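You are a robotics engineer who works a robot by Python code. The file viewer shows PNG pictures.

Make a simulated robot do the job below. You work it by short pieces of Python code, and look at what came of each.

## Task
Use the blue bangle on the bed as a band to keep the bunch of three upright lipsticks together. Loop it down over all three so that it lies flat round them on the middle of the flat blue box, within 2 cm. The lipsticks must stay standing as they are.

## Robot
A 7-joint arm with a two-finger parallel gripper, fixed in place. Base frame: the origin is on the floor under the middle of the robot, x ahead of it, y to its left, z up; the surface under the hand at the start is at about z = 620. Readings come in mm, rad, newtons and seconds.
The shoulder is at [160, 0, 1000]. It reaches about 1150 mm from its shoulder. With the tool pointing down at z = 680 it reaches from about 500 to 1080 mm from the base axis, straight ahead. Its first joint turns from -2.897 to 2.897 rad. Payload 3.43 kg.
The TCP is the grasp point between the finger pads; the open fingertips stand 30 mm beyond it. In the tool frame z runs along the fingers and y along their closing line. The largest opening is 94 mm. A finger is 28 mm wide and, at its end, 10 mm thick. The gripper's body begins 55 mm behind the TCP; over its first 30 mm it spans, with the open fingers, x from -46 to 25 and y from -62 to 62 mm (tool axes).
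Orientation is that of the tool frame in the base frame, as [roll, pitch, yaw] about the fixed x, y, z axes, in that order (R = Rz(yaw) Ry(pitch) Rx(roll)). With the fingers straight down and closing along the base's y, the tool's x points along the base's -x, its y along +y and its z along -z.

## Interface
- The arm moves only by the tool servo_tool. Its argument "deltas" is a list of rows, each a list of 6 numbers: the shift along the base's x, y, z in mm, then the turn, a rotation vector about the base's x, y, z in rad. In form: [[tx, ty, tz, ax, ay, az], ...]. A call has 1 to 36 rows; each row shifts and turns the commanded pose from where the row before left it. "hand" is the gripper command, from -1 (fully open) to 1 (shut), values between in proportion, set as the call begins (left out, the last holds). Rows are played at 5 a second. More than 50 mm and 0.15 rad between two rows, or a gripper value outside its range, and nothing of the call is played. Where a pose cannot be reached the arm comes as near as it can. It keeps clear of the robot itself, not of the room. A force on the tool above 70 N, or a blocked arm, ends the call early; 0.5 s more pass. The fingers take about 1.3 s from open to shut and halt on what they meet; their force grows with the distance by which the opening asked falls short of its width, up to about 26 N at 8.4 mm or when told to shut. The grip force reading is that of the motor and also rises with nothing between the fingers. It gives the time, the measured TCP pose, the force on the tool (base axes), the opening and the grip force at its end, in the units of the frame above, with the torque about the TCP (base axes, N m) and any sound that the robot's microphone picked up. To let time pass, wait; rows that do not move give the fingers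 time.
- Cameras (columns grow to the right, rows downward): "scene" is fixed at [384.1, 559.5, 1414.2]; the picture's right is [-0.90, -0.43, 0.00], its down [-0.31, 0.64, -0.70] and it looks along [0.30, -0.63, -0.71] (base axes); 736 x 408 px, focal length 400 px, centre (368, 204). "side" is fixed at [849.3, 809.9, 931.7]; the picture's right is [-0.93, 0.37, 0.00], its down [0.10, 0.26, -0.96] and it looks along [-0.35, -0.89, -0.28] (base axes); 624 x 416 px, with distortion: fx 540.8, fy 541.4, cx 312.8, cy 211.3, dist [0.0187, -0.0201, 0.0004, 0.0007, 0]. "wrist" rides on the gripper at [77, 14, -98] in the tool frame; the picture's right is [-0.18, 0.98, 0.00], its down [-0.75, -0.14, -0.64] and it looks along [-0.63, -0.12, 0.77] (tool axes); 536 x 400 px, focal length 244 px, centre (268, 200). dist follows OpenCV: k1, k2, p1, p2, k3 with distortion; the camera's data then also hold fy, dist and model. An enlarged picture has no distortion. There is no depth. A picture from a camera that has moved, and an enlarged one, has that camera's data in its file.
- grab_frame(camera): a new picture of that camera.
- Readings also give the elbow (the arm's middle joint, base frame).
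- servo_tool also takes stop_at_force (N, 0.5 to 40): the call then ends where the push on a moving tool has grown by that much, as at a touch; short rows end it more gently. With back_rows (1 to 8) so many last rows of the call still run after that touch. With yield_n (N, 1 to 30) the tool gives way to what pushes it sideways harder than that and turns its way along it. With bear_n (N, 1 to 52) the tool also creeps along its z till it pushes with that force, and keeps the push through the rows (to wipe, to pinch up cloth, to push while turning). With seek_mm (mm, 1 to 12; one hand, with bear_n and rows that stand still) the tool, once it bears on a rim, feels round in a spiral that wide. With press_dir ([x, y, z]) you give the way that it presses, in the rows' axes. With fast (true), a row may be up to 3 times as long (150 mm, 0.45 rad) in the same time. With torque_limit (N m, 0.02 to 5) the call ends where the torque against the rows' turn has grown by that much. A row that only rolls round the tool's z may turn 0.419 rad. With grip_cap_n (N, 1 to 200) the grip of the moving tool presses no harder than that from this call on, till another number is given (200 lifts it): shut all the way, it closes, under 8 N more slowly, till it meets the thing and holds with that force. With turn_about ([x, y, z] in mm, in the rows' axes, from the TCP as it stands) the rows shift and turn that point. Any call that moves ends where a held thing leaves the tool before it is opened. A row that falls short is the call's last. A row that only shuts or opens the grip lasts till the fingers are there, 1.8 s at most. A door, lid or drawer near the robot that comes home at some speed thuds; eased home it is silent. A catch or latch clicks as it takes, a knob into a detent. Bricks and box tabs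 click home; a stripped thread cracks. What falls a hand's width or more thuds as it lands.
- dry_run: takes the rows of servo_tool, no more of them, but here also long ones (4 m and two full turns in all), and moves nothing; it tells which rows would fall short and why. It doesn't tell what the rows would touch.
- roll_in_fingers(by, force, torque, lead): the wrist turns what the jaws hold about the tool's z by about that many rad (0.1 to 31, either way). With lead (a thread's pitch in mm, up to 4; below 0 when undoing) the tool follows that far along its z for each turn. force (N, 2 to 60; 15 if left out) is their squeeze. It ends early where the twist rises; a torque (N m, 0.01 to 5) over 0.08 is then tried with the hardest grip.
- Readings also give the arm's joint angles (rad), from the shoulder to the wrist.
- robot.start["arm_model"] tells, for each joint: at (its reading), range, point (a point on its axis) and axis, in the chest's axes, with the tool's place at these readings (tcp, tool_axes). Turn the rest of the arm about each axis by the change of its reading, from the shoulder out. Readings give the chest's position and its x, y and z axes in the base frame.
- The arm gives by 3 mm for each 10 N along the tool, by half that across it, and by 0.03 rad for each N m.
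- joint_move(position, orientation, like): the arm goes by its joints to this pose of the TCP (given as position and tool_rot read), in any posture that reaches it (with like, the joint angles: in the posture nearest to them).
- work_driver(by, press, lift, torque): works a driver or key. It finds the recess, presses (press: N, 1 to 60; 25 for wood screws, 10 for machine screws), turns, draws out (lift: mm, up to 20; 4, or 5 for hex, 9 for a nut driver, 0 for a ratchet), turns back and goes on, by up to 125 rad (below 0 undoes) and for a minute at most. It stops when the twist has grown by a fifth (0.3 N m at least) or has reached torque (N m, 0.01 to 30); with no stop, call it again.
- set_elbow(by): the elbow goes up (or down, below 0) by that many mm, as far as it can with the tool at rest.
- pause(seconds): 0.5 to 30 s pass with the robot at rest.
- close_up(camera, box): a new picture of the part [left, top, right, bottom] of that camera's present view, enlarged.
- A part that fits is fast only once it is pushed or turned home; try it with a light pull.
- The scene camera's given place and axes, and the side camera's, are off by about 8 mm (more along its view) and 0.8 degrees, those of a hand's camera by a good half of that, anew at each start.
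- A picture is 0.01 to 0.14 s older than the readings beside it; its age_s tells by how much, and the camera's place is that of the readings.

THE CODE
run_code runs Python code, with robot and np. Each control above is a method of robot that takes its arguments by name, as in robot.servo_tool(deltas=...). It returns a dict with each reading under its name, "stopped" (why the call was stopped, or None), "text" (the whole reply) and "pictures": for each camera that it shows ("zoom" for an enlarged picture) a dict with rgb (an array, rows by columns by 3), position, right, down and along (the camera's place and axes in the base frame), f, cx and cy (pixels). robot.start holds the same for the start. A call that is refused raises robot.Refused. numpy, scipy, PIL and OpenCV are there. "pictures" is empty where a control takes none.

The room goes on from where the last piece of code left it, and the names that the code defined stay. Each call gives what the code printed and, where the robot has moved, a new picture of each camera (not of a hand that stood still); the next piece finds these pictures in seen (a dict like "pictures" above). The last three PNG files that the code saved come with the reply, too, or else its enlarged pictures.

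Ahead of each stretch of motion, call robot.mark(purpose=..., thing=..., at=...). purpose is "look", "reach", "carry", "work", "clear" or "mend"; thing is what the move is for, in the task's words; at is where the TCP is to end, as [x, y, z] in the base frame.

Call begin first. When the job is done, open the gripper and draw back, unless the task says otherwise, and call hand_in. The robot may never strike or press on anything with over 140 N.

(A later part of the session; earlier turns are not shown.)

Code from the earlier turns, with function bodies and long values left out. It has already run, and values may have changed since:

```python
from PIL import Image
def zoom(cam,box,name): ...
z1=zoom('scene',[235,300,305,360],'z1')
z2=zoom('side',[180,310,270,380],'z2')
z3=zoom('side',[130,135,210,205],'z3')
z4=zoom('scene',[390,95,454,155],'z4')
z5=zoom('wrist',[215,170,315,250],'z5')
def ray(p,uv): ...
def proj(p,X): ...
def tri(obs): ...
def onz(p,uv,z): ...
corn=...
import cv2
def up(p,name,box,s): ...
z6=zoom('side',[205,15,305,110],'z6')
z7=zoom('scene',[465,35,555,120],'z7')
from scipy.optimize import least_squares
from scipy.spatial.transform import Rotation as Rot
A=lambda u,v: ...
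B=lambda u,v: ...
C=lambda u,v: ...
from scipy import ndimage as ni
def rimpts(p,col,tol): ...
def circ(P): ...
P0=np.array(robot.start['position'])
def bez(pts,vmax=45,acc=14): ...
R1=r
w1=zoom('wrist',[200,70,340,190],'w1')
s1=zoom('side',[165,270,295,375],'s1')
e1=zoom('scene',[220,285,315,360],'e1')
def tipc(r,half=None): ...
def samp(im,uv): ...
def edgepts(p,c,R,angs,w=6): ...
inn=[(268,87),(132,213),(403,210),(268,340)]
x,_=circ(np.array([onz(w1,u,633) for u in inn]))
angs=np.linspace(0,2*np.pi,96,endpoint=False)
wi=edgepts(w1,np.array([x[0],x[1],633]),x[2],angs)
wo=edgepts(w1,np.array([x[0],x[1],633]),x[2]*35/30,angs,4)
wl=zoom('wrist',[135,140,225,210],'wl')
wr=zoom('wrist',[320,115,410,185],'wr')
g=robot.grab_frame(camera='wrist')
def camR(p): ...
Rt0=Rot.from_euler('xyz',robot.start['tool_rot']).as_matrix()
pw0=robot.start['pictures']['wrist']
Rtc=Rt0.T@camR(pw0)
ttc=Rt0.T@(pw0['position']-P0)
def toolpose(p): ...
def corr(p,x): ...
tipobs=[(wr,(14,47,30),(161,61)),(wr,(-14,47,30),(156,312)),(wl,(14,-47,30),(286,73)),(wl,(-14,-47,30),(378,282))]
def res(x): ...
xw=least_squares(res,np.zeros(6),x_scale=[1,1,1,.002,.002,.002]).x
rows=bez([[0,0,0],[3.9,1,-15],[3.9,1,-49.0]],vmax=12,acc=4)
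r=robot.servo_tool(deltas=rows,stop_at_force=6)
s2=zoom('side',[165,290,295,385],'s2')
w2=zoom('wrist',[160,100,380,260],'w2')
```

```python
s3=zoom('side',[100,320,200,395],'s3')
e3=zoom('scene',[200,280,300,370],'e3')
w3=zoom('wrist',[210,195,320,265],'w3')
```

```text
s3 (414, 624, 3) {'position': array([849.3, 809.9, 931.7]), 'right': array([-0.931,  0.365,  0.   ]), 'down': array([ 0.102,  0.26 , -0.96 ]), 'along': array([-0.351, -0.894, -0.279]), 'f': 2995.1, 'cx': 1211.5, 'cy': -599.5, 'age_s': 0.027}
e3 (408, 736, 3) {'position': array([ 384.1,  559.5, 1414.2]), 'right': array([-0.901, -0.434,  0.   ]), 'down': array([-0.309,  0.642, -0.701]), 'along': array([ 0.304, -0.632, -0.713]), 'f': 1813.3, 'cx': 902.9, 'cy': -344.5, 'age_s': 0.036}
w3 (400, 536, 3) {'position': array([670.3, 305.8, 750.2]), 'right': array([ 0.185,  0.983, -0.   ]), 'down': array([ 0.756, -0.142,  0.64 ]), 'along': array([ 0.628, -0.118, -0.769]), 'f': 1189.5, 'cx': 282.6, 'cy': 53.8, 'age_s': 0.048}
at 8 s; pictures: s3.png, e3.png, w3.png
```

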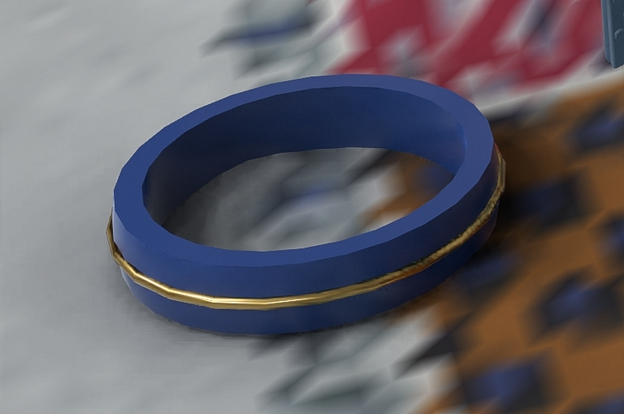

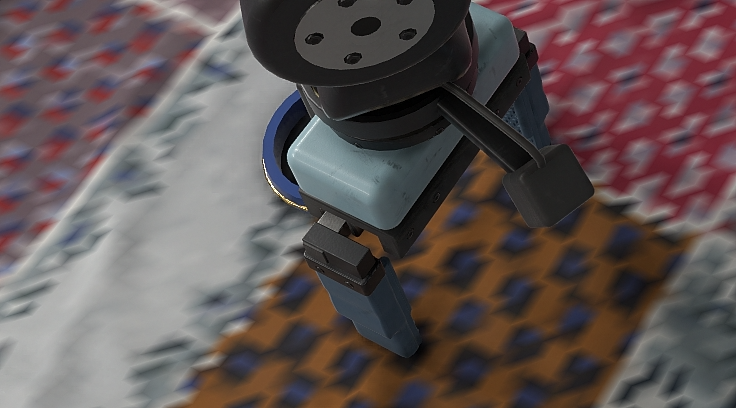

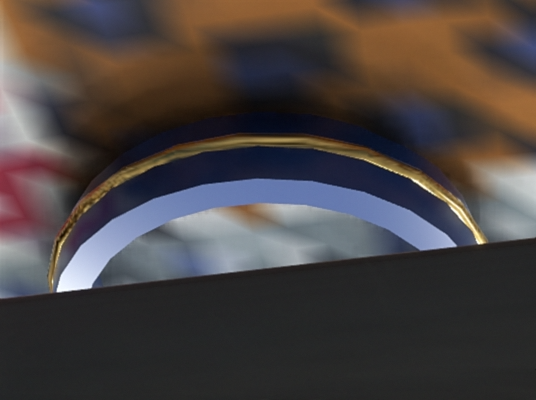

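```python
zt=632.7
x,_=circ(np.array([onz(s3,u,zt) for u in [(143,198),(467,148),(350,87),(260,252)]]));print(x)
i_=edgepts(s3,np.array([x[0],x[1],zt]),x[2],angs);o_=edgepts(s3,np.array([x[0],x[1],zt]),x[2]*1.172,angs,4)
off=np.array([7,-3])*2995/2138.7
for z in (631,zt,634):
    print('side',z,circ(np.array([onz(s3,u-off,z) for u in i_])),circ(np.array([onz(s3,u-off,z) for u in o_])))
for z in (631,zt,634):
    P=np.array([onz(corr(w3,xw),u,z) for u in [(58,282),(100,228),(143,203),(200,186),(265,178),(330,183),(385,200),(428,222),(455,243)]])
    rr=least_squares(lambda c:np.linalg.norm(P[:,:2]-c,axis=1)-34.8,[825,290]);print('wrist',z,circ(P),rr.x,rr.fun.std())
    P=np.array([onz(e3,np.array(u)-np.array([7,6])*1813/2176,z) for u in [(297,91),(278,108),(266,130),(263,152)]])
    rr=least_squares(lambda c:np.linalg.norm(P[:,:2]-c,axis=1)-35.1,[825,290]);print('scene',z,rr.x,rr.fun.std())
a=seen['side']['rgb'].astype(float);b=robot.grab_frame(camera='side')['pictures']['side']['rgb'].astype(float)
print(np.abs(a-b)[325:390,105:195].mean())
for k,X in tipc(dict(r,position=toolpose(w2)[0])).items(): print(k,proj(s2,X),proj(e3,X))
```

```text
[824.341 275.075  29.755]
side 631 (array([826.175, 272.675,  29.744]), np.float64(0.25591517466622166)) (array([826.135, 272.657,  34.804]), np.float64(0.25978361460549204))
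side 632.7 (array([826.306, 275.713,  29.576]), np.float64(0.2544531634663753)) (array([826.266, 275.694,  34.607]), np.float64(0.25830947296993023))
side 634 (array([826.406, 278.035,  29.447]), np.float64(0.2533352388424594)) (array([826.367, 278.017,  34.457]), np.float64(0.25718221478895065))
wrist 631 (array([828.681, 275.597,  35.141]), np.float64(0.0990429534361308)) [828.271 275.631] 0.1269614954239281
scene 631 [827.236 273.372] 0.242489653473634
wrist 632.7 (array([826.472, 276.031,  34.641]), np.float64(0.09763335997088413)) [826.664 276.02 ] 0.10422306833443426
scene 632.7 [826.194 273.977] 0.2464334051610032
wrist 634 (array([824.783, 276.364,  34.259]), np.float64(0.09655546887868326)) [825.435 276.318] 0.15641657425902847
scene 634 [825.397 274.439] 0.24943924502279438
0.8141310541310541
(14, 47.0) [392.9   355.652] [412.636 336.919]
(14, 57.0) [404.332 378.582] [399.033 356.769]
(14, -47.0) [301.227 171.773] [530.826 164.448]
(14, -57.0) [292.887 155.045] [542.456 147.478]
(-14, 47.0) [273.43  381.038] [361.81  310.765]
(-14, 57.0) [283.06  404.822] [347.954 330.204]
(-14, -47.0) [196.416 190.822] [482.301 141.731]
(-14, -57.0) [189.428 173.563] [494.165 125.087]
at 8 s; pictures: none, as the robot has not moved
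```

```python
cur=toolpose(w2)[0];T=np.array([826.9,275.6,652.5]);d=T-cur
robot.mark(purpose='reach',thing='blue bangle',at=T.tolist())
rows=bez([[0,0,0],[5,-6,32],[d[0],d[1],42],d],vmax=18,acc=5);print(len(rows))
r=robot.servo_tool(deltas=rows);print(r['text'])
s2=zoom('side',[95,300,215,400],'s2')
w2=zoom('wrist',[160,100,380,260],'w2')
print(toolpose(w2))
```

```text
10
time: 10.3
position: [827.5, 277.2, 651.9]
tool_rot: [-3.142, 0.0, -3.14]
force: [-0.4, -0.6, 0.0]
moment: [-0.01, 0.0, 0.04]
gripper_width: 94.0
gripper_force: 0.0
joint angles: [-0.199, 1.073, 0.293, 1.539, -0.466, 0.6, 0.737]
elbow: [605.7, 101.1, 1202.5]
joints allow a turn about the tool's z of: [3.316, -4.189]
chest position: [160.6, -0.6, 998.7]
chest axes: [[1.0, -0.0001, -0.0009], [0.0001, 1.0, -0.0001], [0.0009, 0.0001, 1.0]]
s2 (414, 624, 3) {'position': array([849.3, 809.9, 931.7]), 'right': array([-0.931,  0.365,  0.   ]), 'down': array([ 0.102,  0.26 , -0.96 ]), 'along': array([-0.351, -0.894, -0.279]), 'f': 2245.1, 'cx': 965.7, 'cy': -366.7, 'age_s': 0.037}
w2 (400, 536, 3) {'position': array([751. , 291.1, 749.1]), 'right': array([ 0.183,  0.983, -0.   ]), 'down': array([ 0.756, -0.141,  0.64 ]), 'along': array([ 0.629, -0.117, -0.769]), 'f': 594.7, 'cx': 263.1, 'cy': 248.7, 'age_s': 0.024}
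(array([828.742, 276.336, 651.773]), array([[-1.   , -0.003, -0.001],
       [-0.003,  1.   ,  0.001],
       [ 0.001,  0.001, -1.   ]]))
at 10 s; pictures: scene, wrist, side, s2.png, w2.png
```

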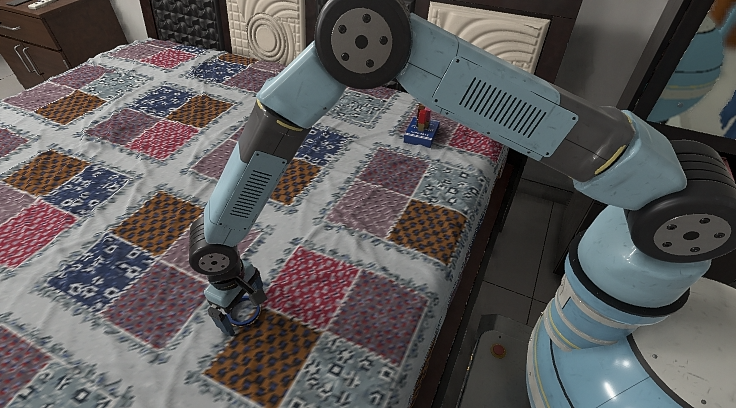

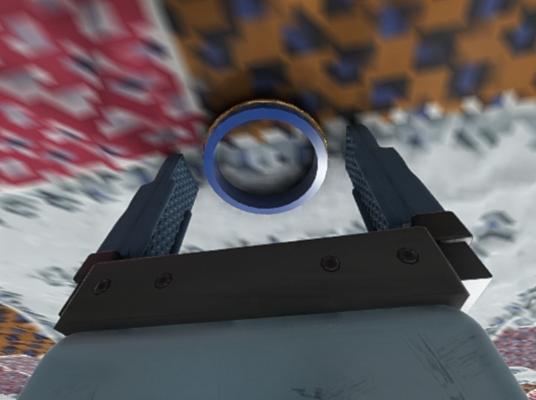

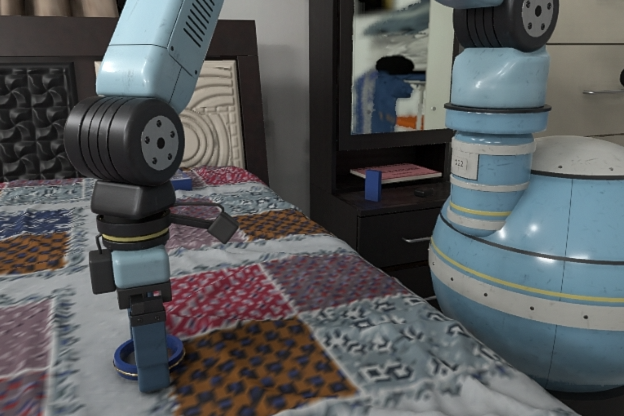

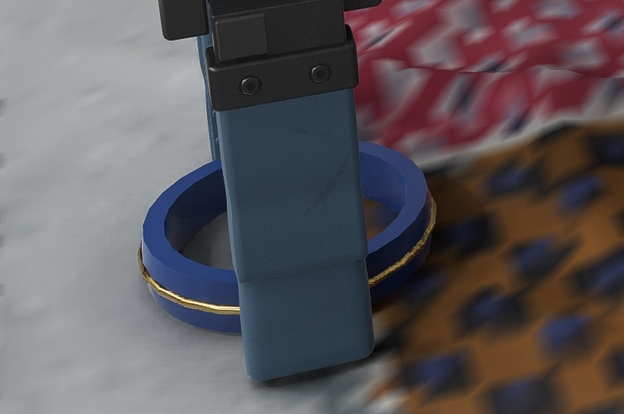

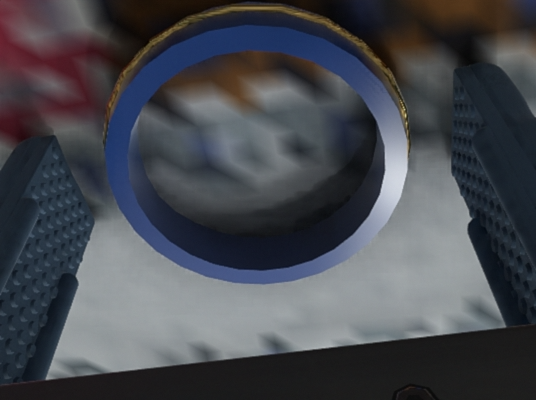

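```python
w4=zoom('wrist',[180,90,350,225],'w4')
def fitring(p,c,z,xw_=None,angs=angs):
    q=corr(p,xw if xw_ is None else xw_);c=np.array([c[0],c[1],z]);R=29.6
    for w in (10,5):
        i_=edgepts(q,c,R,angs,w);x,s=circ(np.array([onz(q,u,z) for u in i_]));c[:2]=x[:2];R=x[2]
    o_=edgepts(q,c,R*1.174,angs,4)
    print(x,s,circ(np.array([onz(q,u,z) for u in o_])))
    return i_,o_
w4i,w4o=fitring(w4,(826.6,275.8),632.7)
r=robot.servo_tool(deltas=[[0]*6],hand=1,grip_cap_n=12);print(r['text'])
w5=zoom('wrist',[180,90,350,225],'w5');print(toolpose(w5))
s5=zoom('side',[95,300,215,400],'s5')
w5i,w5o=fitring(w5,(826.6,275.8),632.7)
```

```text
w4 (400, 536, 3) {'position': array([751. , 291.1, 749.1]), 'right': array([ 0.183,  0.983, -0.   ]), 'down': array([ 0.756, -0.141,  0.64 ]), 'along': array([ 0.629, -0.117, -0.769]), 'f': 723.3, 'cx': 276.9, 'cy': 325.9, 'age_s': 0.024}
[828.012 276.313  29.517] 0.11680617023133777 (array([827.967, 276.299,  34.594]), np.float64(0.16140611432649477))
time: 12.4
position: [826.8, 276.4, 652.9]
tool_rot: [3.14, 0.0, 3.141]
force: [0.1, -0.4, 0.6]
mean force: [-0.11, 0.06, 0.23]
moment: [-0.07, -0.03, -0.01]
gripper_width: 69.7
gripper_force: 12.8
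joint angles: [-0.199, 1.072, 0.293, 1.541, -0.464, 0.597, 0.735]
elbow: [605.7, 101.1, 1202.5]
joints allow a turn about the tool's z of: [3.316, -4.189]
chest position: [160.5, -0.6, 998.7]
chest axes: [[1.0, -0.0001, -0.0008], [0.0001, 1.0, 0.0], [0.0008, 0.0, 1.0]]
w5 (400, 536, 3) {'position': array([749.9, 291. , 749.3]), 'right': array([0.185, 0.983, 0.002]), 'down': array([ 0.754, -0.143,  0.641]), 'along': array([ 0.631, -0.117, -0.767]), 'f': 723.3, 'cx': 276.9, 'cy': 325.9, 'age_s': 0.023}
(array([827.861, 276.221, 652.151]), array([[-1.   , -0.001,  0.002],
       [-0.001,  1.   ,  0.002],
       [-0.002,  0.002, -1.   ]]))
s5 (414, 624, 3) {'position': array([849.3, 809.9, 931.7]), 'right': array([-0.931,  0.365,  0.   ]), 'down': array([ 0.102,  0.26 , -0.96 ]), 'along': array([-0.351, -0.894, -0.279]), 'f': 2245.1, 'cx': 965.7, 'cy': -366.7, 'age_s': 0.036}
[827.353 276.018  29.574] 0.13591311553917662 (array([827.341, 275.996,  34.659]), np.float64(0.2794394696544464))
at 12 s; pictures: scene, wrist, side, w4.png, w5.png, s5.png
```

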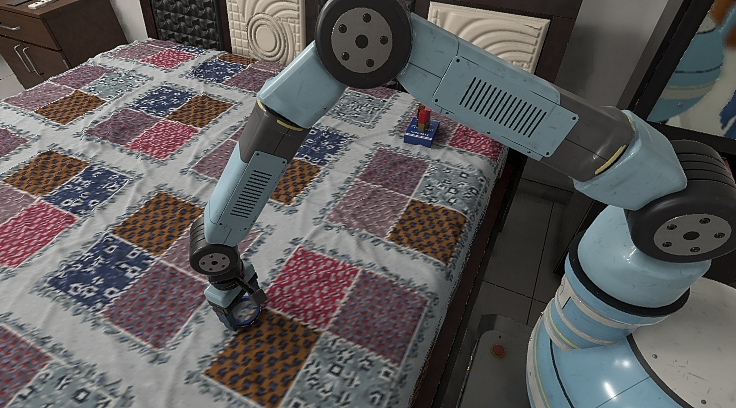

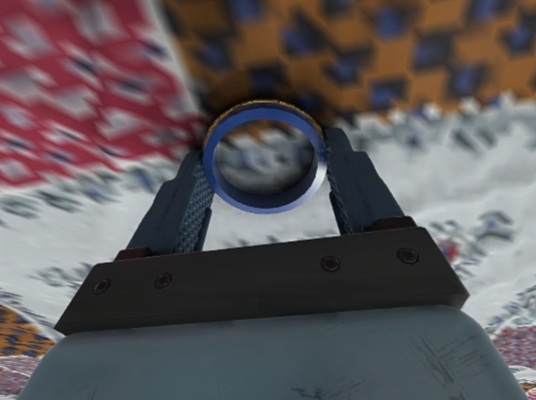

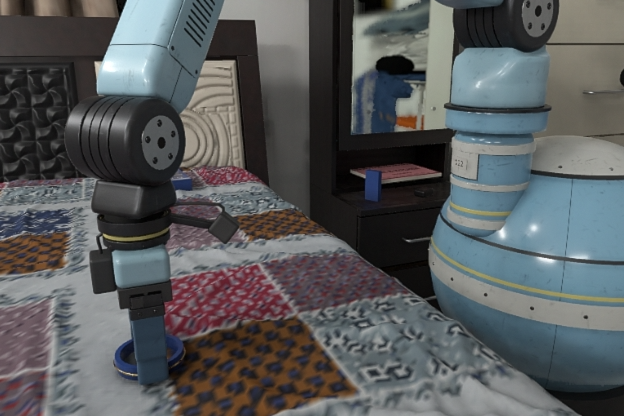

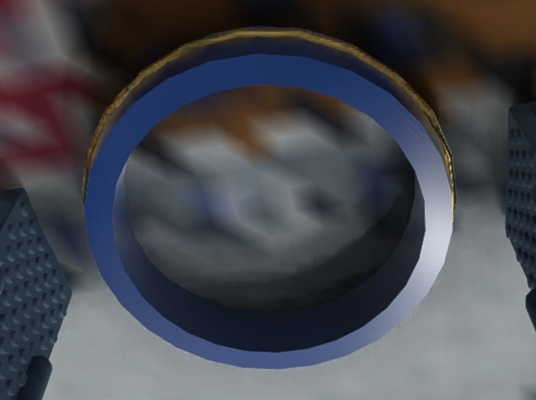

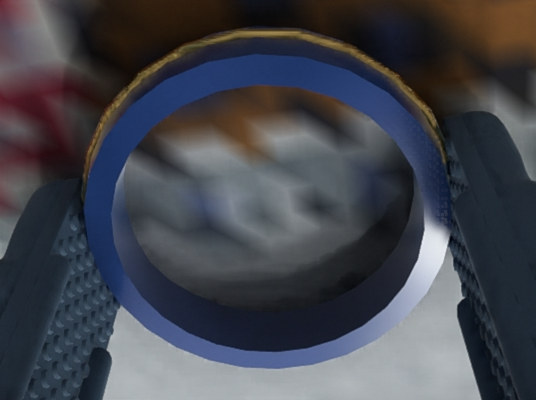

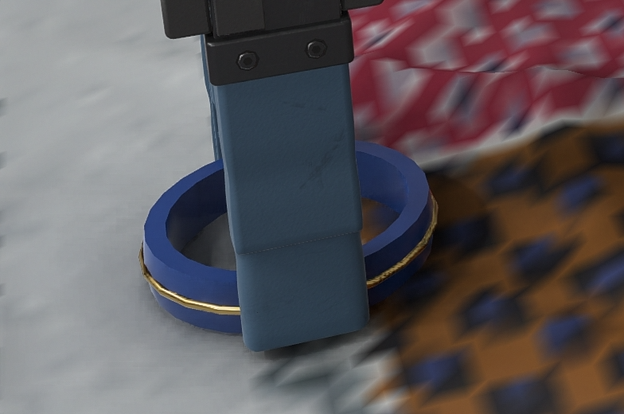

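```python
t1,Rr1=toolpose(w1);t5,Rr5=toolpose(w5)
known=[('side',z6,P0+Rt0@[-14,57,30],(310,367)),('side',z6,P0+Rt0@[14,57,30],(363,365)),('side',z6,P0+Rt0@[-14,-47,30],(260,353)),
('scene',z7,P0+Rt0@[-14,57,30],(259,350)),('scene',z7,P0+Rt0@[14,57,30],(310,362)),
('side',s1,t1+Rr1@[-14,57,30],(297,260)),('side',s1,t1+Rr1@[14,57,30],(408,238.5)),('side',s1,t1+Rr1@[-14,-47,30],(215,93)),
('scene',e1,t1+Rr1@[14,57,30],(302,347)),('scene',e1,t1+Rr1@[14,47,30],(319,323))]
known+=[('wrist',p,t1+Rr1@X,uv) for p,X,uv in tipobs]
free={k:[('scene',z4,a),('side',z3,b),('wrist',z5,c)] for k,(a,b,c) in corn.items()}
free['rb']=[('scene',z4,A(312,803)),('side',z3,B(553,830)),('wrist',z5,C(622,138))]
free['rt']=[('scene',z4,A(362,305)),('side',z3,B(503,150)),('wrist',z5,C(645,755))]
free['ring0']=[('scene',z1,proj(z1,[743.33,290.53,634])),('side',z2,proj(z2,[746.8,291.2,634])),('wrist',w1,proj(w1,[744.63,291.66,634]))]
names=list(free);ci={'scene':0,'side':6,'wrist':12}
def res(x):
    o=[]
    for c,p,X,uv in known:
        o+=list((proj(corr(p,x[ci[c]:ci[c]+6]),X)-uv)/p['f']*np.linalg.norm(X-p['position'])/(0.5 if c=='wrist' else 1.0))
    for j,n in enumerate(names):
        X=x[18+3*j:21+3*j]
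        for c,p,uv in free[n]: o+=list((proj(corr(p,x[ci[c]:ci[c]+6]),X)-uv)/p['f']*np.linalg.norm(X-p['position'])/0.8)
    return np.r_[o,x[0:3]/6,x[3:6]/.01,x[6:9]/6,x[9:12]/.01,x[12:15]/3.5,x[15:18]/.006]
x0=np.r_[np.zeros(18),np.concatenate([tri([(p,uv) for c,p,uv in free[n]])[0] for n in names])]
sol=least_squares(res,x0,x_scale='jac');xb=sol.x
print(xb[:18].reshape(3,6));print({n:xb[18+3*j:21+3*j] for j,n in enumerate(names)});print(sol.fun)
print(xb[18:30].reshape(4,3).mean(0))
```

```text
[[-1.473  1.558  5.28  -0.    -0.003  0.005]
 [-5.164 -0.228 -5.629 -0.002  0.009  0.008]
 [ 0.423  2.39   1.516 -0.003  0.005 -0.008]]
{'A': array([ 742.521, -442.983,  649.627]), 'B': array([ 653.998, -451.438,  649.223]), 'C': array([ 663.997, -568.408,  649.856]), 'D': array([ 752.772, -560.588,  649.927]), 'rb': array([ 692.226, -483.415,  650.962]), 'rt': array([ 692.214, -483.531,  719.609]), 'ring0': array([748.399, 291.533, 632.889])}
[ 1.026 -0.276 -0.062 -0.154 -0.05  -0.123 -0.287  0.242 -0.363  0.17
  0.089  0.014 -0.052 -0.009 -0.706 -0.011  0.364  0.134  0.435 -0.115
  0.022  0.179 -0.385 -0.971 -0.254  0.138  0.74   0.986  0.312 -0.165
  0.232  0.602  0.125  0.622 -0.076 -1.338  0.091  0.791  0.459 -0.573
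  0.516  0.496 -0.656 -0.365  0.078 -0.053 -0.13  -0.06   0.155  0.067
 -0.041  0.048 -0.53   0.412  0.143 -0.565 -0.346 -0.214  0.429  0.205
 -0.302  0.044  0.105  0.201 -0.665  0.108  0.03  -0.134 -0.524 -0.419
 -0.245  0.26   0.88  -0.02  -0.293  0.504 -0.861 -0.038 -0.938 -0.215
  0.948  0.755  0.121  0.683  0.433 -0.457  0.823 -1.264]
[ 703.322 -505.854  649.658]
at 12 s; pictures: none, as the robot has not moved
```

```python
cur=np.array([827.3,276.2,652.3]);T=np.array([703.4,-505.9,778])
rows=bez([cur,cur+[0,0,190],[730,-380,870],[703.4,-505.9,850],T],vmax=45,acc=9)
print(len(rows),robot.dry_run(deltas=rows)['text']);print((cur+np.cumsum(np.array(rows)[:,:3],0))[[0,1,2,3,-8,-6,-4,-3,-2,-1]])
robot.mark(purpose='carry',thing='blue bangle',at=[703.4,-505.9,683])
r=robot.servo_tool(deltas=rows);print(r['text'])
```

```text
25 every row is in reach
[[ 827.262  275.946  658.348]
 [ 826.859  273.232  672.767]
 [ 825.403  263.452  693.837]
 [ 822.303  242.685  717.866]
 [ 733.306 -331.401  841.146]
 [ 719.243 -416.437  834.526]
 [ 707.409 -484.634  813.939]
 [ 704.37  -500.995  797.89 ]
 [ 703.475 -505.536  784.039]
 [ 703.4   -505.9    778.   ]]
time: 17.8
position: [702.8, -504.9, 777.4]
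tool_rot: [-3.137, 0.0, 3.14]
force: [-0.6, 0.4, 0.1]
moment: [0.0, 0.01, -0.02]
gripper_width: 69.7
gripper_force: 12.1
joint angles: [1.004, 0.923, 0.396, 1.522, -0.452, 0.785, -0.424]
elbow: [399.0, -346.9, 1268.6]
joints allow a turn about the tool's z of: [4.363, -2.967]
chest position: [160.3, -0.7, 998.7]
chest axes: [[1.0, 0.0, -0.0006], [0.0, 1.0, 0.0001], [0.0006, -0.0001, 1.0]]
at 18 s; pictures: scene, wrist, side
```

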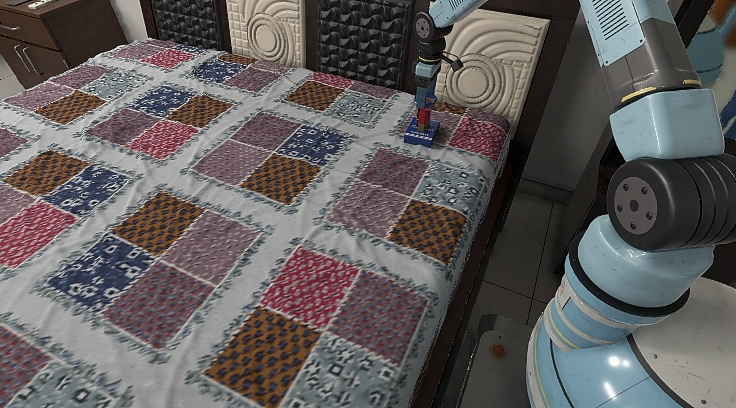

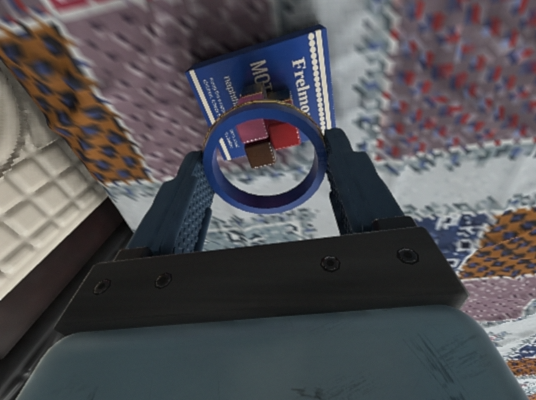

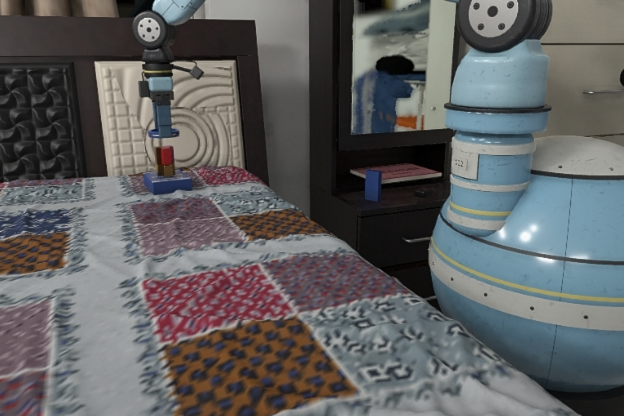

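```python
w7=zoom('wrist',[170,15,350,175],'w7')
w6=zoom('wrist',[180,90,350,225],'w6');print(toolpose(w6))
s6=zoom('side',[125,120,205,190],'s6')
e6=zoom('scene',[392,82,456,148],'e6')
```

```text
w7 (400, 536, 3) {'position': array([ 626. , -490.7,  875.4]), 'right': array([ 0.185,  0.983, -0.003]), 'down': array([ 0.752, -0.14 ,  0.644]), 'along': array([ 0.632, -0.122, -0.765]), 'f': 610.3, 'cx': 288.0, 'cy': 462.5, 'age_s': 0.021}
w6 (400, 536, 3) {'position': array([ 626. , -490.7,  875.4]), 'right': array([ 0.185,  0.983, -0.003]), 'down': array([ 0.752, -0.14 ,  0.644]), 'along': array([ 0.632, -0.122, -0.765]), 'f': 723.3, 'cx': 276.9, 'cy': 325.9, 'age_s': 0.021}
(array([ 704.149, -506.072,  778.493]), array([[-1.   , -0.   ,  0.004],
       [-0.   ,  1.   , -0.003],
       [-0.004, -0.003, -1.   ]]))
s6 (414, 624, 3) {'position': array([849.3, 809.9, 931.7]), 'right': array([-0.931,  0.365,  0.   ]), 'down': array([ 0.102,  0.26 , -0.96 ]), 'along': array([-0.351, -0.894, -0.279]), 'f': 3204.3, 'cx': 1186.6, 'cy': 540.0, 'age_s': 0.034}
e6 (408, 736, 3) {'position': array([ 384.1,  559.5, 1414.2]), 'right': array([-0.901, -0.434,  0.   ]), 'down': array([-0.309,  0.642, -0.701]), 'along': array([ 0.304, -0.632, -0.713]), 'f': 2472.6, 'cx': 21.8, 'cy': 754.2, 'age_s': 0.042}
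at 18 s; pictures: w6.png, s6.png, e6.png
```

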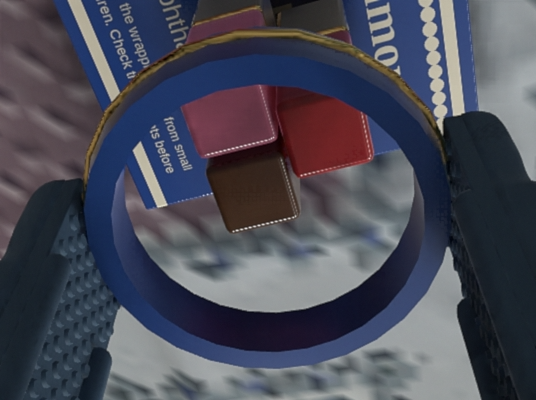

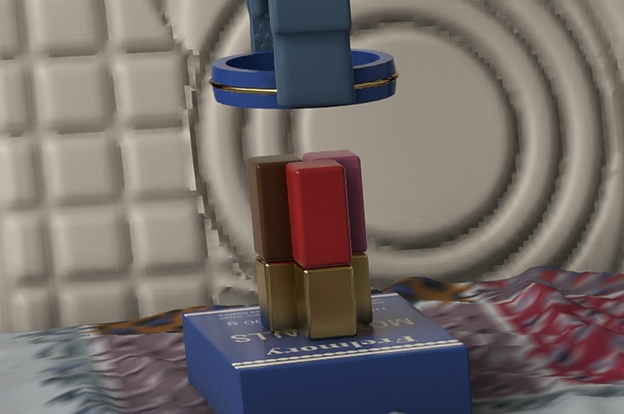

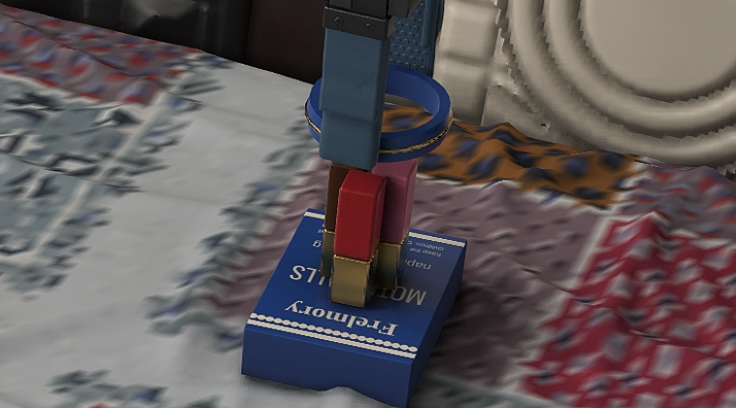

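```python
cw,cs_,ce=xb[12:18],xb[6:12],xb[0:6]
t6,R6=toolpose(w6)
fitring(w5,(827,276),632.9,cw);print(t5)
zr=t6[2]-19.3
w6i,w6o=fitring(w6,(704,-506),zr,cw)
q=corr(w6,cw)
for z in (718,720,722):
    print(z,[onz(q,u,z)[:2] for u in [(228,236),(302,218),(375,161),(298,179),(203,160),(280,141)]])
print('box',[onz(corr(w7,cw),proj(w7,onz(w6,(147,210),650)),650)])
def sticks(c,yaw=np.radians(5.3),s=19.,g=0.6,v0=4.6):
    Rz=Rot.from_euler('z',yaw).as_matrix();out=[]
    for u,v in ((0,v0+s/2),(-(s+g)/2,v0-g-s/2),((s+g)/2,v0-g-s/2)):
        out.append(np.array([[c[0],c[1],0]+Rz@[u+a*s/2,v+b*s/2,0] for a,b in((1,1),(1,-1),(-1,-1),(-1,1))]))
    return out
def overlay(p,cx,c,rc,name,box,S=3):
    q=corr(p,cx);im=np.array(Image.fromarray(p['rgb']).crop(box).resize(((box[2]-box[0])*S,(box[3]-box[1])*S),Image.BICUBIC))
    def poly(P,col): cv2.polylines(im,[np.round(((proj(q,P)-box[:2])*S-0.5)*16).astype(np.int32)],True,col,1,cv2.LINE_AA,4)
    for P in sticks(c):
        poly(P+[0,0,720],(0,255,0));poly(P+[0,0,650],(0,255,255))
    for R in (29.6,34.8): poly(np.array([rc+R*np.array([np.cos(a),np.sin(a),0]) for a in angs]),(255,255,0))
    Image.fromarray(im).save(name+'.png')
c=[703.3,-505.9];rc=np.array([703.7,-506,zr])
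overlay(w6,cw,c,rc,'a',(70,0,470,380),2);overlay(s6,cs_,c,rc,'b',(190,30,420,350));overlay(e6,ce,c,rc,'c',(280,50,480,320))
```

```text
[827.221 275.997  29.558] 0.13753775171018914 (array([827.204, 275.984,  34.64 ]), np.float64(0.2791789679513809))
[827.861 276.221 652.151]
[ 703.647 -506.443   29.591] 0.22440302924179378 (array([ 703.604, -506.517,   34.686]), np.float64(0.3026511394553021))
718 [array([ 727.889, -522.129]), array([ 725.864, -502.451]), array([ 713.221, -482.798]), array([ 714.769, -501.704]), array([ 705.791, -523.293]), array([ 704.181, -504.291])]
720 [array([ 726.634, -521.732]), array([ 724.634, -502.303]), array([ 712.151, -482.899]), array([ 713.68 , -501.566]), array([ 704.816, -522.881]), array([ 703.226, -504.12 ])]
722 [array([ 725.378, -521.335]), array([ 723.404, -502.155]), array([ 711.082, -483.001]), array([ 712.591, -501.427]), array([ 703.84 , -522.469]), array([ 702.271, -503.949])]
box [array([ 754.653, -561.944,  650.   ])]
at 18 s; pictures: a.png, b.png, c.png
```

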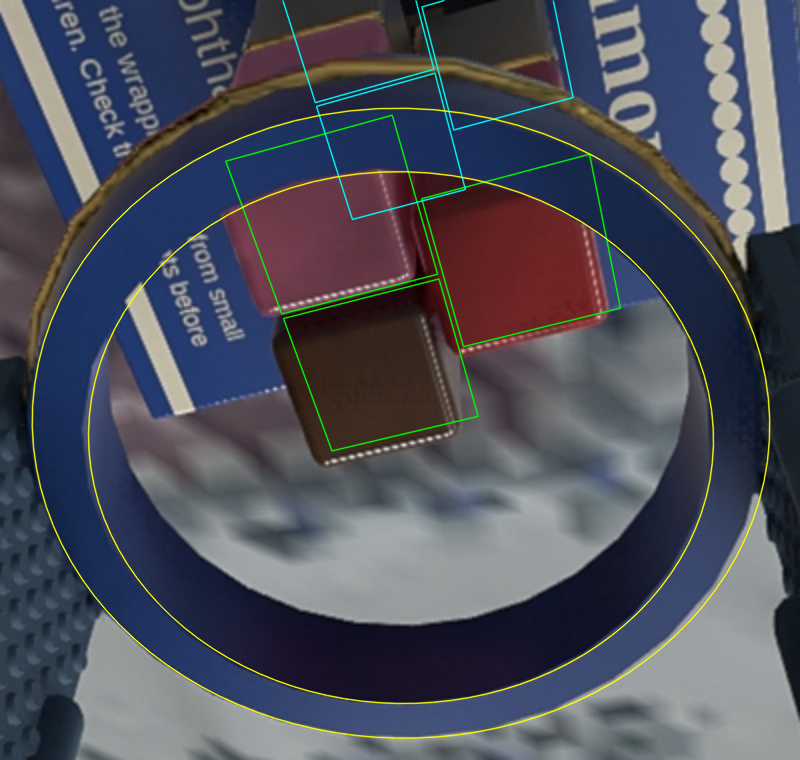

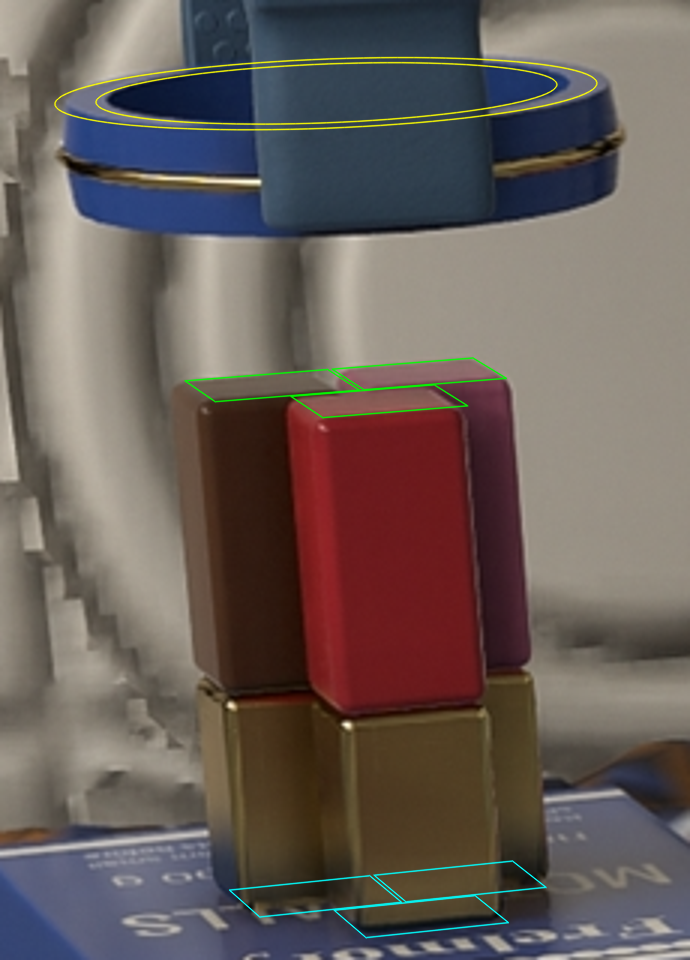

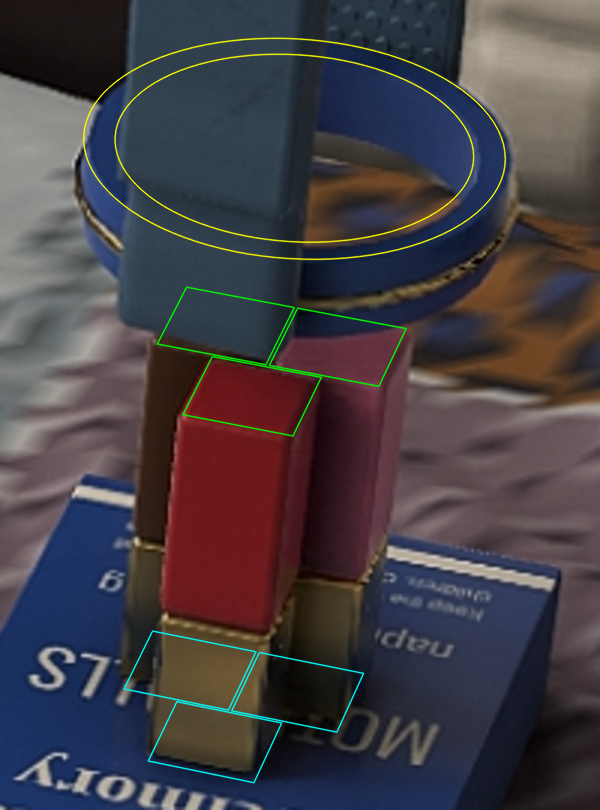

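```python
robot.mark(purpose='carry',thing='blue bangle',at=[704.8,-507,683])
rows=bez([[0,0,0],[1.2,-1.1,-7],[1.2,-1.1,-21]],vmax=6,acc=3)
r=robot.servo_tool(deltas=rows);print(r['text'])
w8=zoom('wrist',[180,90,350,225],'w8');t8,R8=toolpose(w8);print(t8,R8)
s8=zoom('side',[125,120,205,190],'s8')
e8=zoom('scene',[392,82,456,148],'e8')
zr=t8[2]-19.3;_=fitring(w8,(705,-507),zr,cw)
def sticks(c,yaw=np.radians(5.0),s=19.,g=2.0,v0=4.9):
    Rz=Rot.from_euler('z',yaw).as_matrix();out=[]
    for u,v in ((0,v0+s/2),(-(s+g)/2,v0-g-s/2),((s+g)/2,v0-g-s/2)):
        out.append(np.array([[c[0],c[1],0]+Rz@[u+a*s/2,v+b*s/2,0] for a,b in((1,1),(1,-1),(-1,-1),(-1,1))]))
    return out
c=[704.7,-507.6];rc=np.array([704.7,-507.6,zr])
overlay(w8,cw,c,rc,'a',(70,0,470,380),2);overlay(s8,cs_,c,rc,'b',(190,30,420,350));overlay(e8,ce,c,rc,'c',(280,50,480,320))
```

```text
time: 19.3
position: [704.6, -505.8, 756.3]
tool_rot: [-3.137, 0.0, 3.14]
force: [0.1, 0.2, -0.7]
moment: [0.01, 0.02, 0.0]
gripper_width: 69.7
gripper_force: 12.4
joint angles: [0.995, 0.953, 0.384, 1.513, -0.461, 0.763, -0.421]
elbow: [409.8, -349.3, 1256.4]
joints allow a turn about the tool's z of: [4.363, -2.967]
chest position: [160.4, -0.7, 998.7]
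chest axes: [[1.0, 0.0, -0.0007], [0.0, 1.0, 0.0001], [0.0007, -0.0001, 1.0]]
w8 (400, 536, 3) {'position': array([ 627.9, -490.2,  852.9]), 'right': array([ 0.185,  0.983, -0.004]), 'down': array([ 0.754, -0.139,  0.642]), 'along': array([ 0.63 , -0.122, -0.767]), 'f': 723.3, 'cx': 276.9, 'cy': 325.9, 'age_s': 0.021}
[ 705.844 -505.572  755.829] [[-1.    -0.001  0.002]
 [-0.001  1.    -0.004]
 [-0.002 -0.004 -1.   ]]
s8 (414, 624, 3) {'position': array([849.3, 809.9, 931.7]), 'right': array([-0.931,  0.365,  0.   ]), 'down': array([ 0.102,  0.26 , -0.96 ]), 'along': array([-0.351, -0.894, -0.279]), 'f': 3204.3, 'cx': 1186.6, 'cy': 540.0, 'age_s': 0.033}
e8 (408, 736, 3) {'position': array([ 384.1,  559.5, 1414.2]), 'right': array([-0.901, -0.434,  0.   ]), 'down': array([-0.309,  0.642, -0.701]), 'along': array([ 0.304, -0.632, -0.713]), 'f': 2472.6, 'cx': 21.8, 'cy': 754.2, 'age_s': 0.042}
[ 705.268 -505.906   29.565] 0.21568283843324976 (array([ 705.221, -506.014,   34.657]), np.float64(0.26579564168373737))
at 19 s; pictures: scene, wrist, side, a.png, b.png, c.png
```

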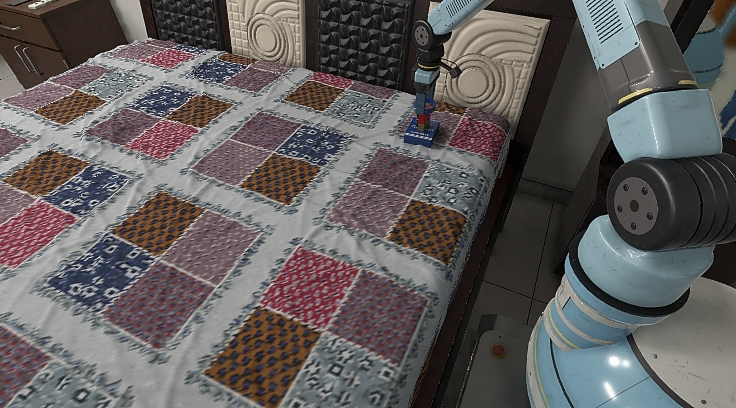

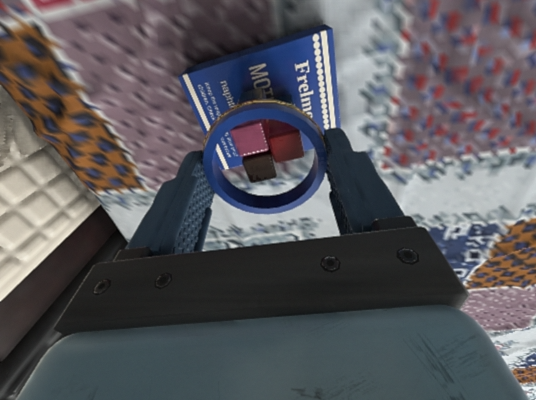

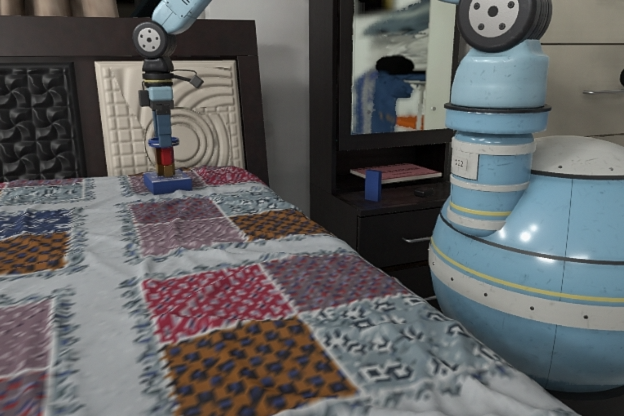

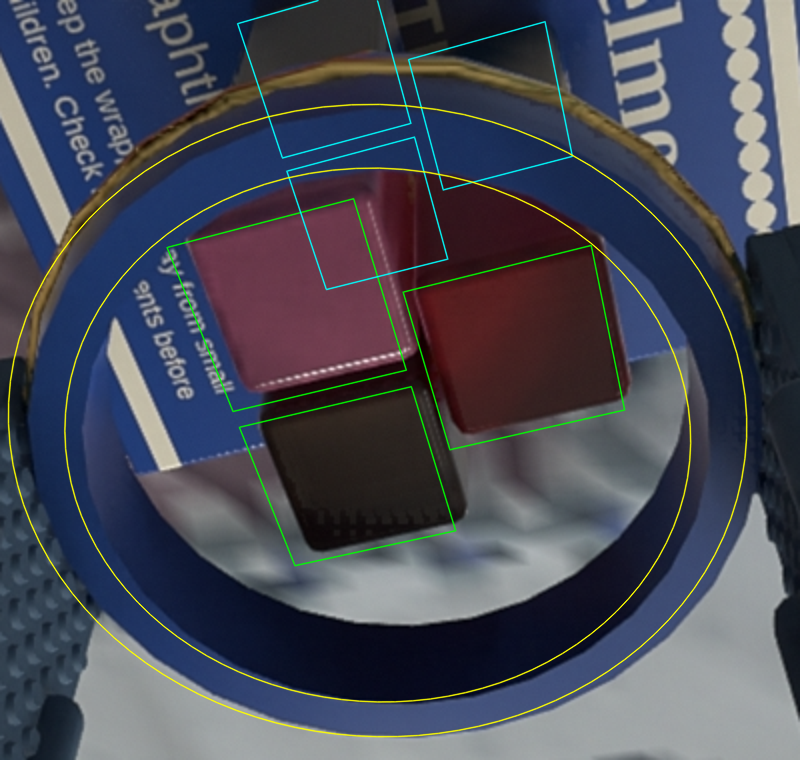

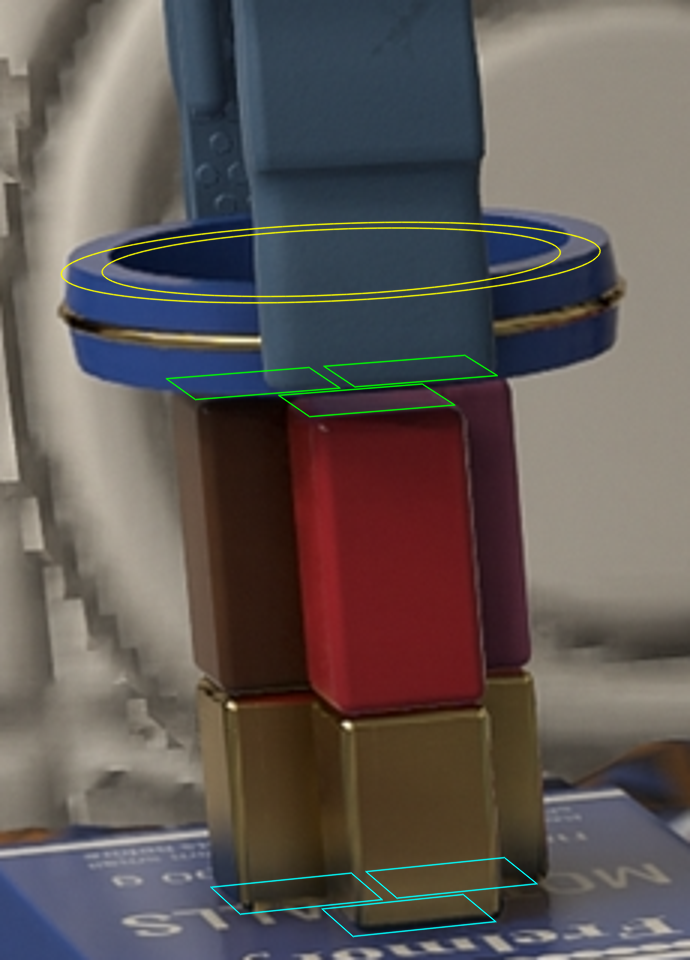

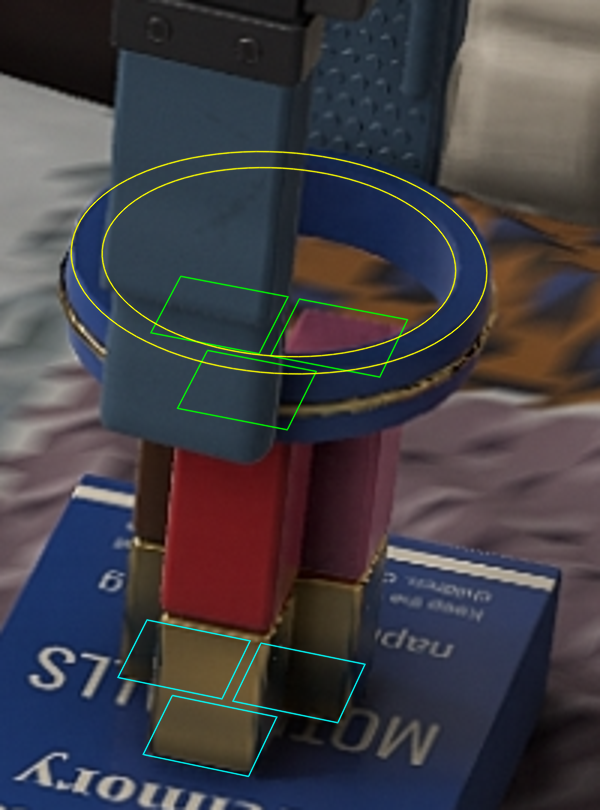

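```python
rows=[[-0.2,-0.35,-1.5,0,0,0],[-0.2,-0.35,-3,0,0,0]]+[[0,0,-4.5,0,0,0]]*13+[[0,0,-d,0,0,0] for d in (3.5,2.5,1.5,1,1,1,.8,.8,.8)]
print(np.array(rows).sum(0))
r=robot.servo_tool(deltas=rows,stop_at_force=2.5);print(r['text'])
w9=zoom('wrist',[150,50,380,260],'w9');print(toolpose(w9))
s9=zoom('side',[130,130,210,200],'s9')
e9=zoom('scene',[392,87,456,153],'e9')
```

```text
[ -0.4  -0.7 -75.9   0.    0.    0. ]
time: 24.8
position: [703.2, -507.9, 683.0]
tool_rot: [-3.142, -0.001, 3.141]
force: [0.6, -0.8, 2.7]
moment: [0.08, 0.01, -0.01]
gripper_width: 69.7
gripper_force: 12.1
joint angles: [0.979, 1.063, 0.358, 1.485, -0.504, 0.684, -0.394]
elbow: [426.2, -370.2, 1205.9]
joints allow a turn about the tool's z of: [4.363, -2.967]
chest position: [160.3, -0.6, 998.7]
chest axes: [[1.0, 0.0, -0.0006], [0.0, 1.0, 0.0], [0.0006, 0.0, 1.0]]
stopped in row 24: the force on the tool changed by as much as was asked; the commanded pose now lies on the row's line, as far along as the tool got
w9 (400, 536, 3) {'position': array([ 627.1, -492.2,  779.6]), 'right': array([ 0.186,  0.983, -0.001]), 'down': array([ 0.753, -0.142,  0.642]), 'along': array([ 0.631, -0.12 , -0.767]), 'f': 465.0, 'cx': 273.7, 'cy': 285.7, 'age_s': 0.022}
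(array([ 705.094, -507.363,  682.536]), array([[-1.   ,  0.   ,  0.002],
       [ 0.   ,  1.   , -0.001],
       [-0.002, -0.001, -1.   ]]))
s9 (414, 624, 3) {'position': array([849.3, 809.9, 931.7]), 'right': array([-0.931,  0.365,  0.   ]), 'down': array([ 0.102,  0.26 , -0.96 ]), 'along': array([-0.351, -0.894, -0.279]), 'f': 3204.3, 'cx': 1157.2, 'cy': 480.7, 'age_s': 0.035}
e9 (408, 736, 3) {'position': array([ 384.1,  559.5, 1414.2]), 'right': array([-0.901, -0.434,  0.   ]), 'down': array([-0.309,  0.642, -0.701]), 'along': array([ 0.304, -0.632, -0.713]), 'f': 2472.6, 'cx': 21.8, 'cy': 723.3, 'age_s': 0.043}
at 25 s; pictures: scene, wrist, side, w9.png, s9.png, e9.png
```

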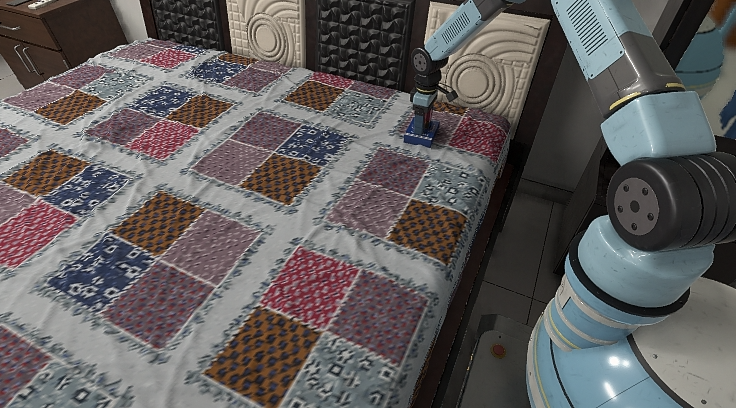

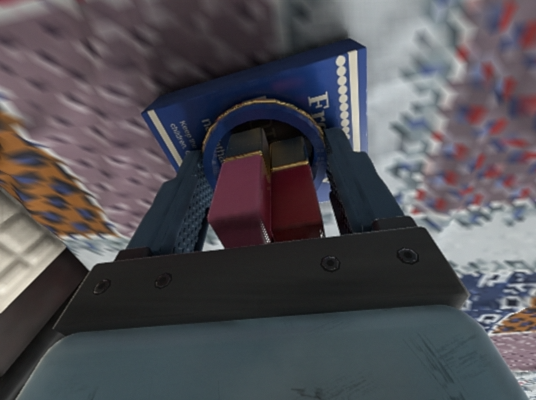

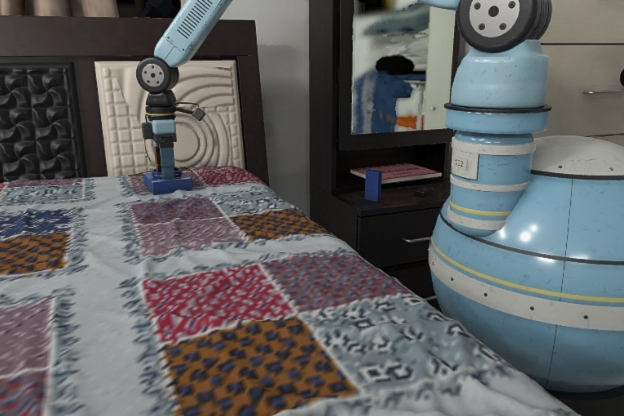

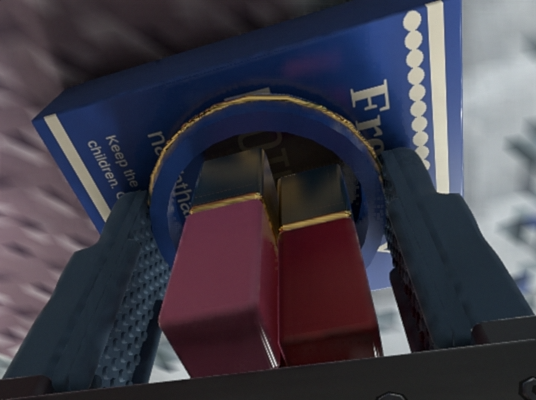

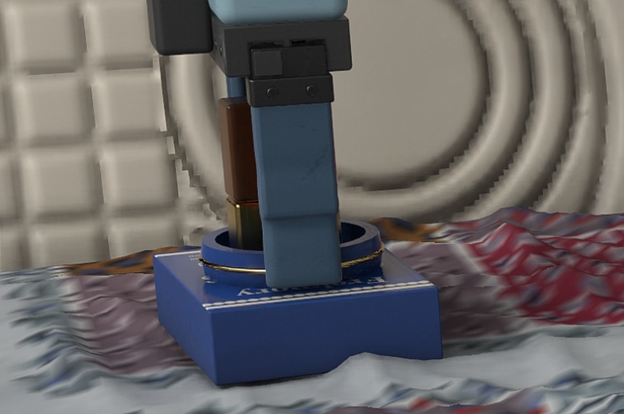

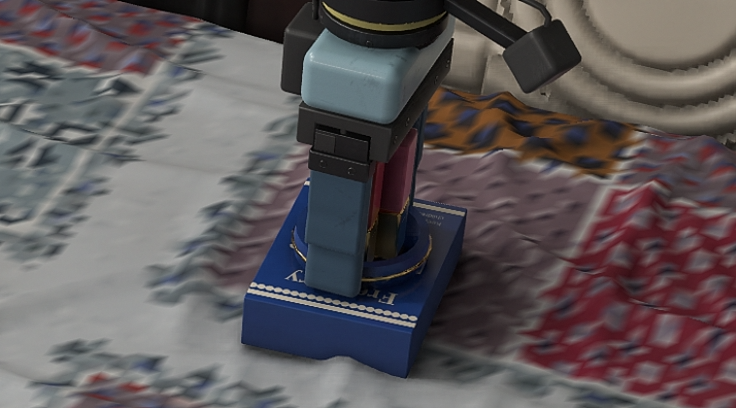

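```python
robot.mark(purpose='clear',thing='blue bangle',at=[704,-507.5,843])
r=robot.servo_tool(deltas=[[0]*6],hand=-1);print(r['text'])
if r['gripper_width']>88:
    r=robot.servo_tool(deltas=bez([[0,0,0],[0,0,160]],vmax=22,acc=6));print(r['text'])
wA=zoom('wrist',[185,20,345,160],'wA')
sA=zoom('side',[130,135,210,205],'sA')
eA=zoom('scene',[390,95,454,155],'eA')
```

```text
time: 25.5
position: [704.2, -506.2, 681.7]
tool_rot: [-3.142, -0.001, 3.141]
force: [0.2, 0.3, 0.4]
mean force: [0.41, 0.09, 0.15]
moment: [0.01, 0.01, 0.03]
gripper_width: 93.8
gripper_force: 0.1
joint angles: [0.979, 1.063, 0.356, 1.487, -0.504, 0.684, -0.394]
elbow: [427.5, -368.9, 1206.8]
joints allow a turn about the tool's z of: [4.363, -2.967]
chest position: [160.3, -0.7, 998.7]
chest axes: [[1.0, 0.0, -0.0006], [0.0, 1.0, 0.0001], [0.0006, -0.0001, 1.0]]
time: 28.2
position: [704.4, -506.6, 842.6]
tool_rot: [-3.142, -0.001, 3.141]
force: [1.0, -0.2, 0.2]
moment: [-0.03, -0.01, 0.01]
gripper_width: 93.8
gripper_force: 0.1
joint angles: [1.03, 0.848, 0.44, 1.506, -0.428, 0.881, -0.445]
elbow: [380.3, -333.3, 1299.9]
joints allow a turn about the tool's z of: [4.363, -2.967]
chest position: [160.3, -0.7, 998.7]
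chest axes: [[1.0, 0.0, -0.0006], [0.0, 1.0, 0.0001], [0.0006, -0.0001, 1.0]]
wA (400, 536, 3) {'position': array([ 627.4, -492.5,  940.3]), 'right': array([ 0.185,  0.983, -0.001]), 'down': array([ 0.753, -0.142,  0.642]), 'along': array([ 0.631, -0.119, -0.767]), 'f': 697.4, 'cx': 276.6, 'cy': 514.3, 'age_s': 0.034}
sA (414, 624, 3) {'position': array([849.3, 809.9, 931.7]), 'right': array([-0.931,  0.365,  0.   ]), 'down': array([ 0.102,  0.26 , -0.96 ]), 'along': array([-0.351, -0.894, -0.279]), 'f': 3200.5, 'cx': 1156.3, 'cy': 450.9, 'age_s': 0.047}
eA (408, 736, 3) {'position': array([ 384.1,  559.5, 1414.2]), 'right': array([-0.901, -0.434,  0.   ]), 'down': array([-0.309,  0.642, -0.701]), 'along': array([ 0.304, -0.632, -0.713]), 'f': 2719.9, 'cx': 0.8, 'cy': 741.2, 'age_s': 0.022}
at 28 s; pictures: scene, wrist, side, wA.png, sA.png, eA.png
```

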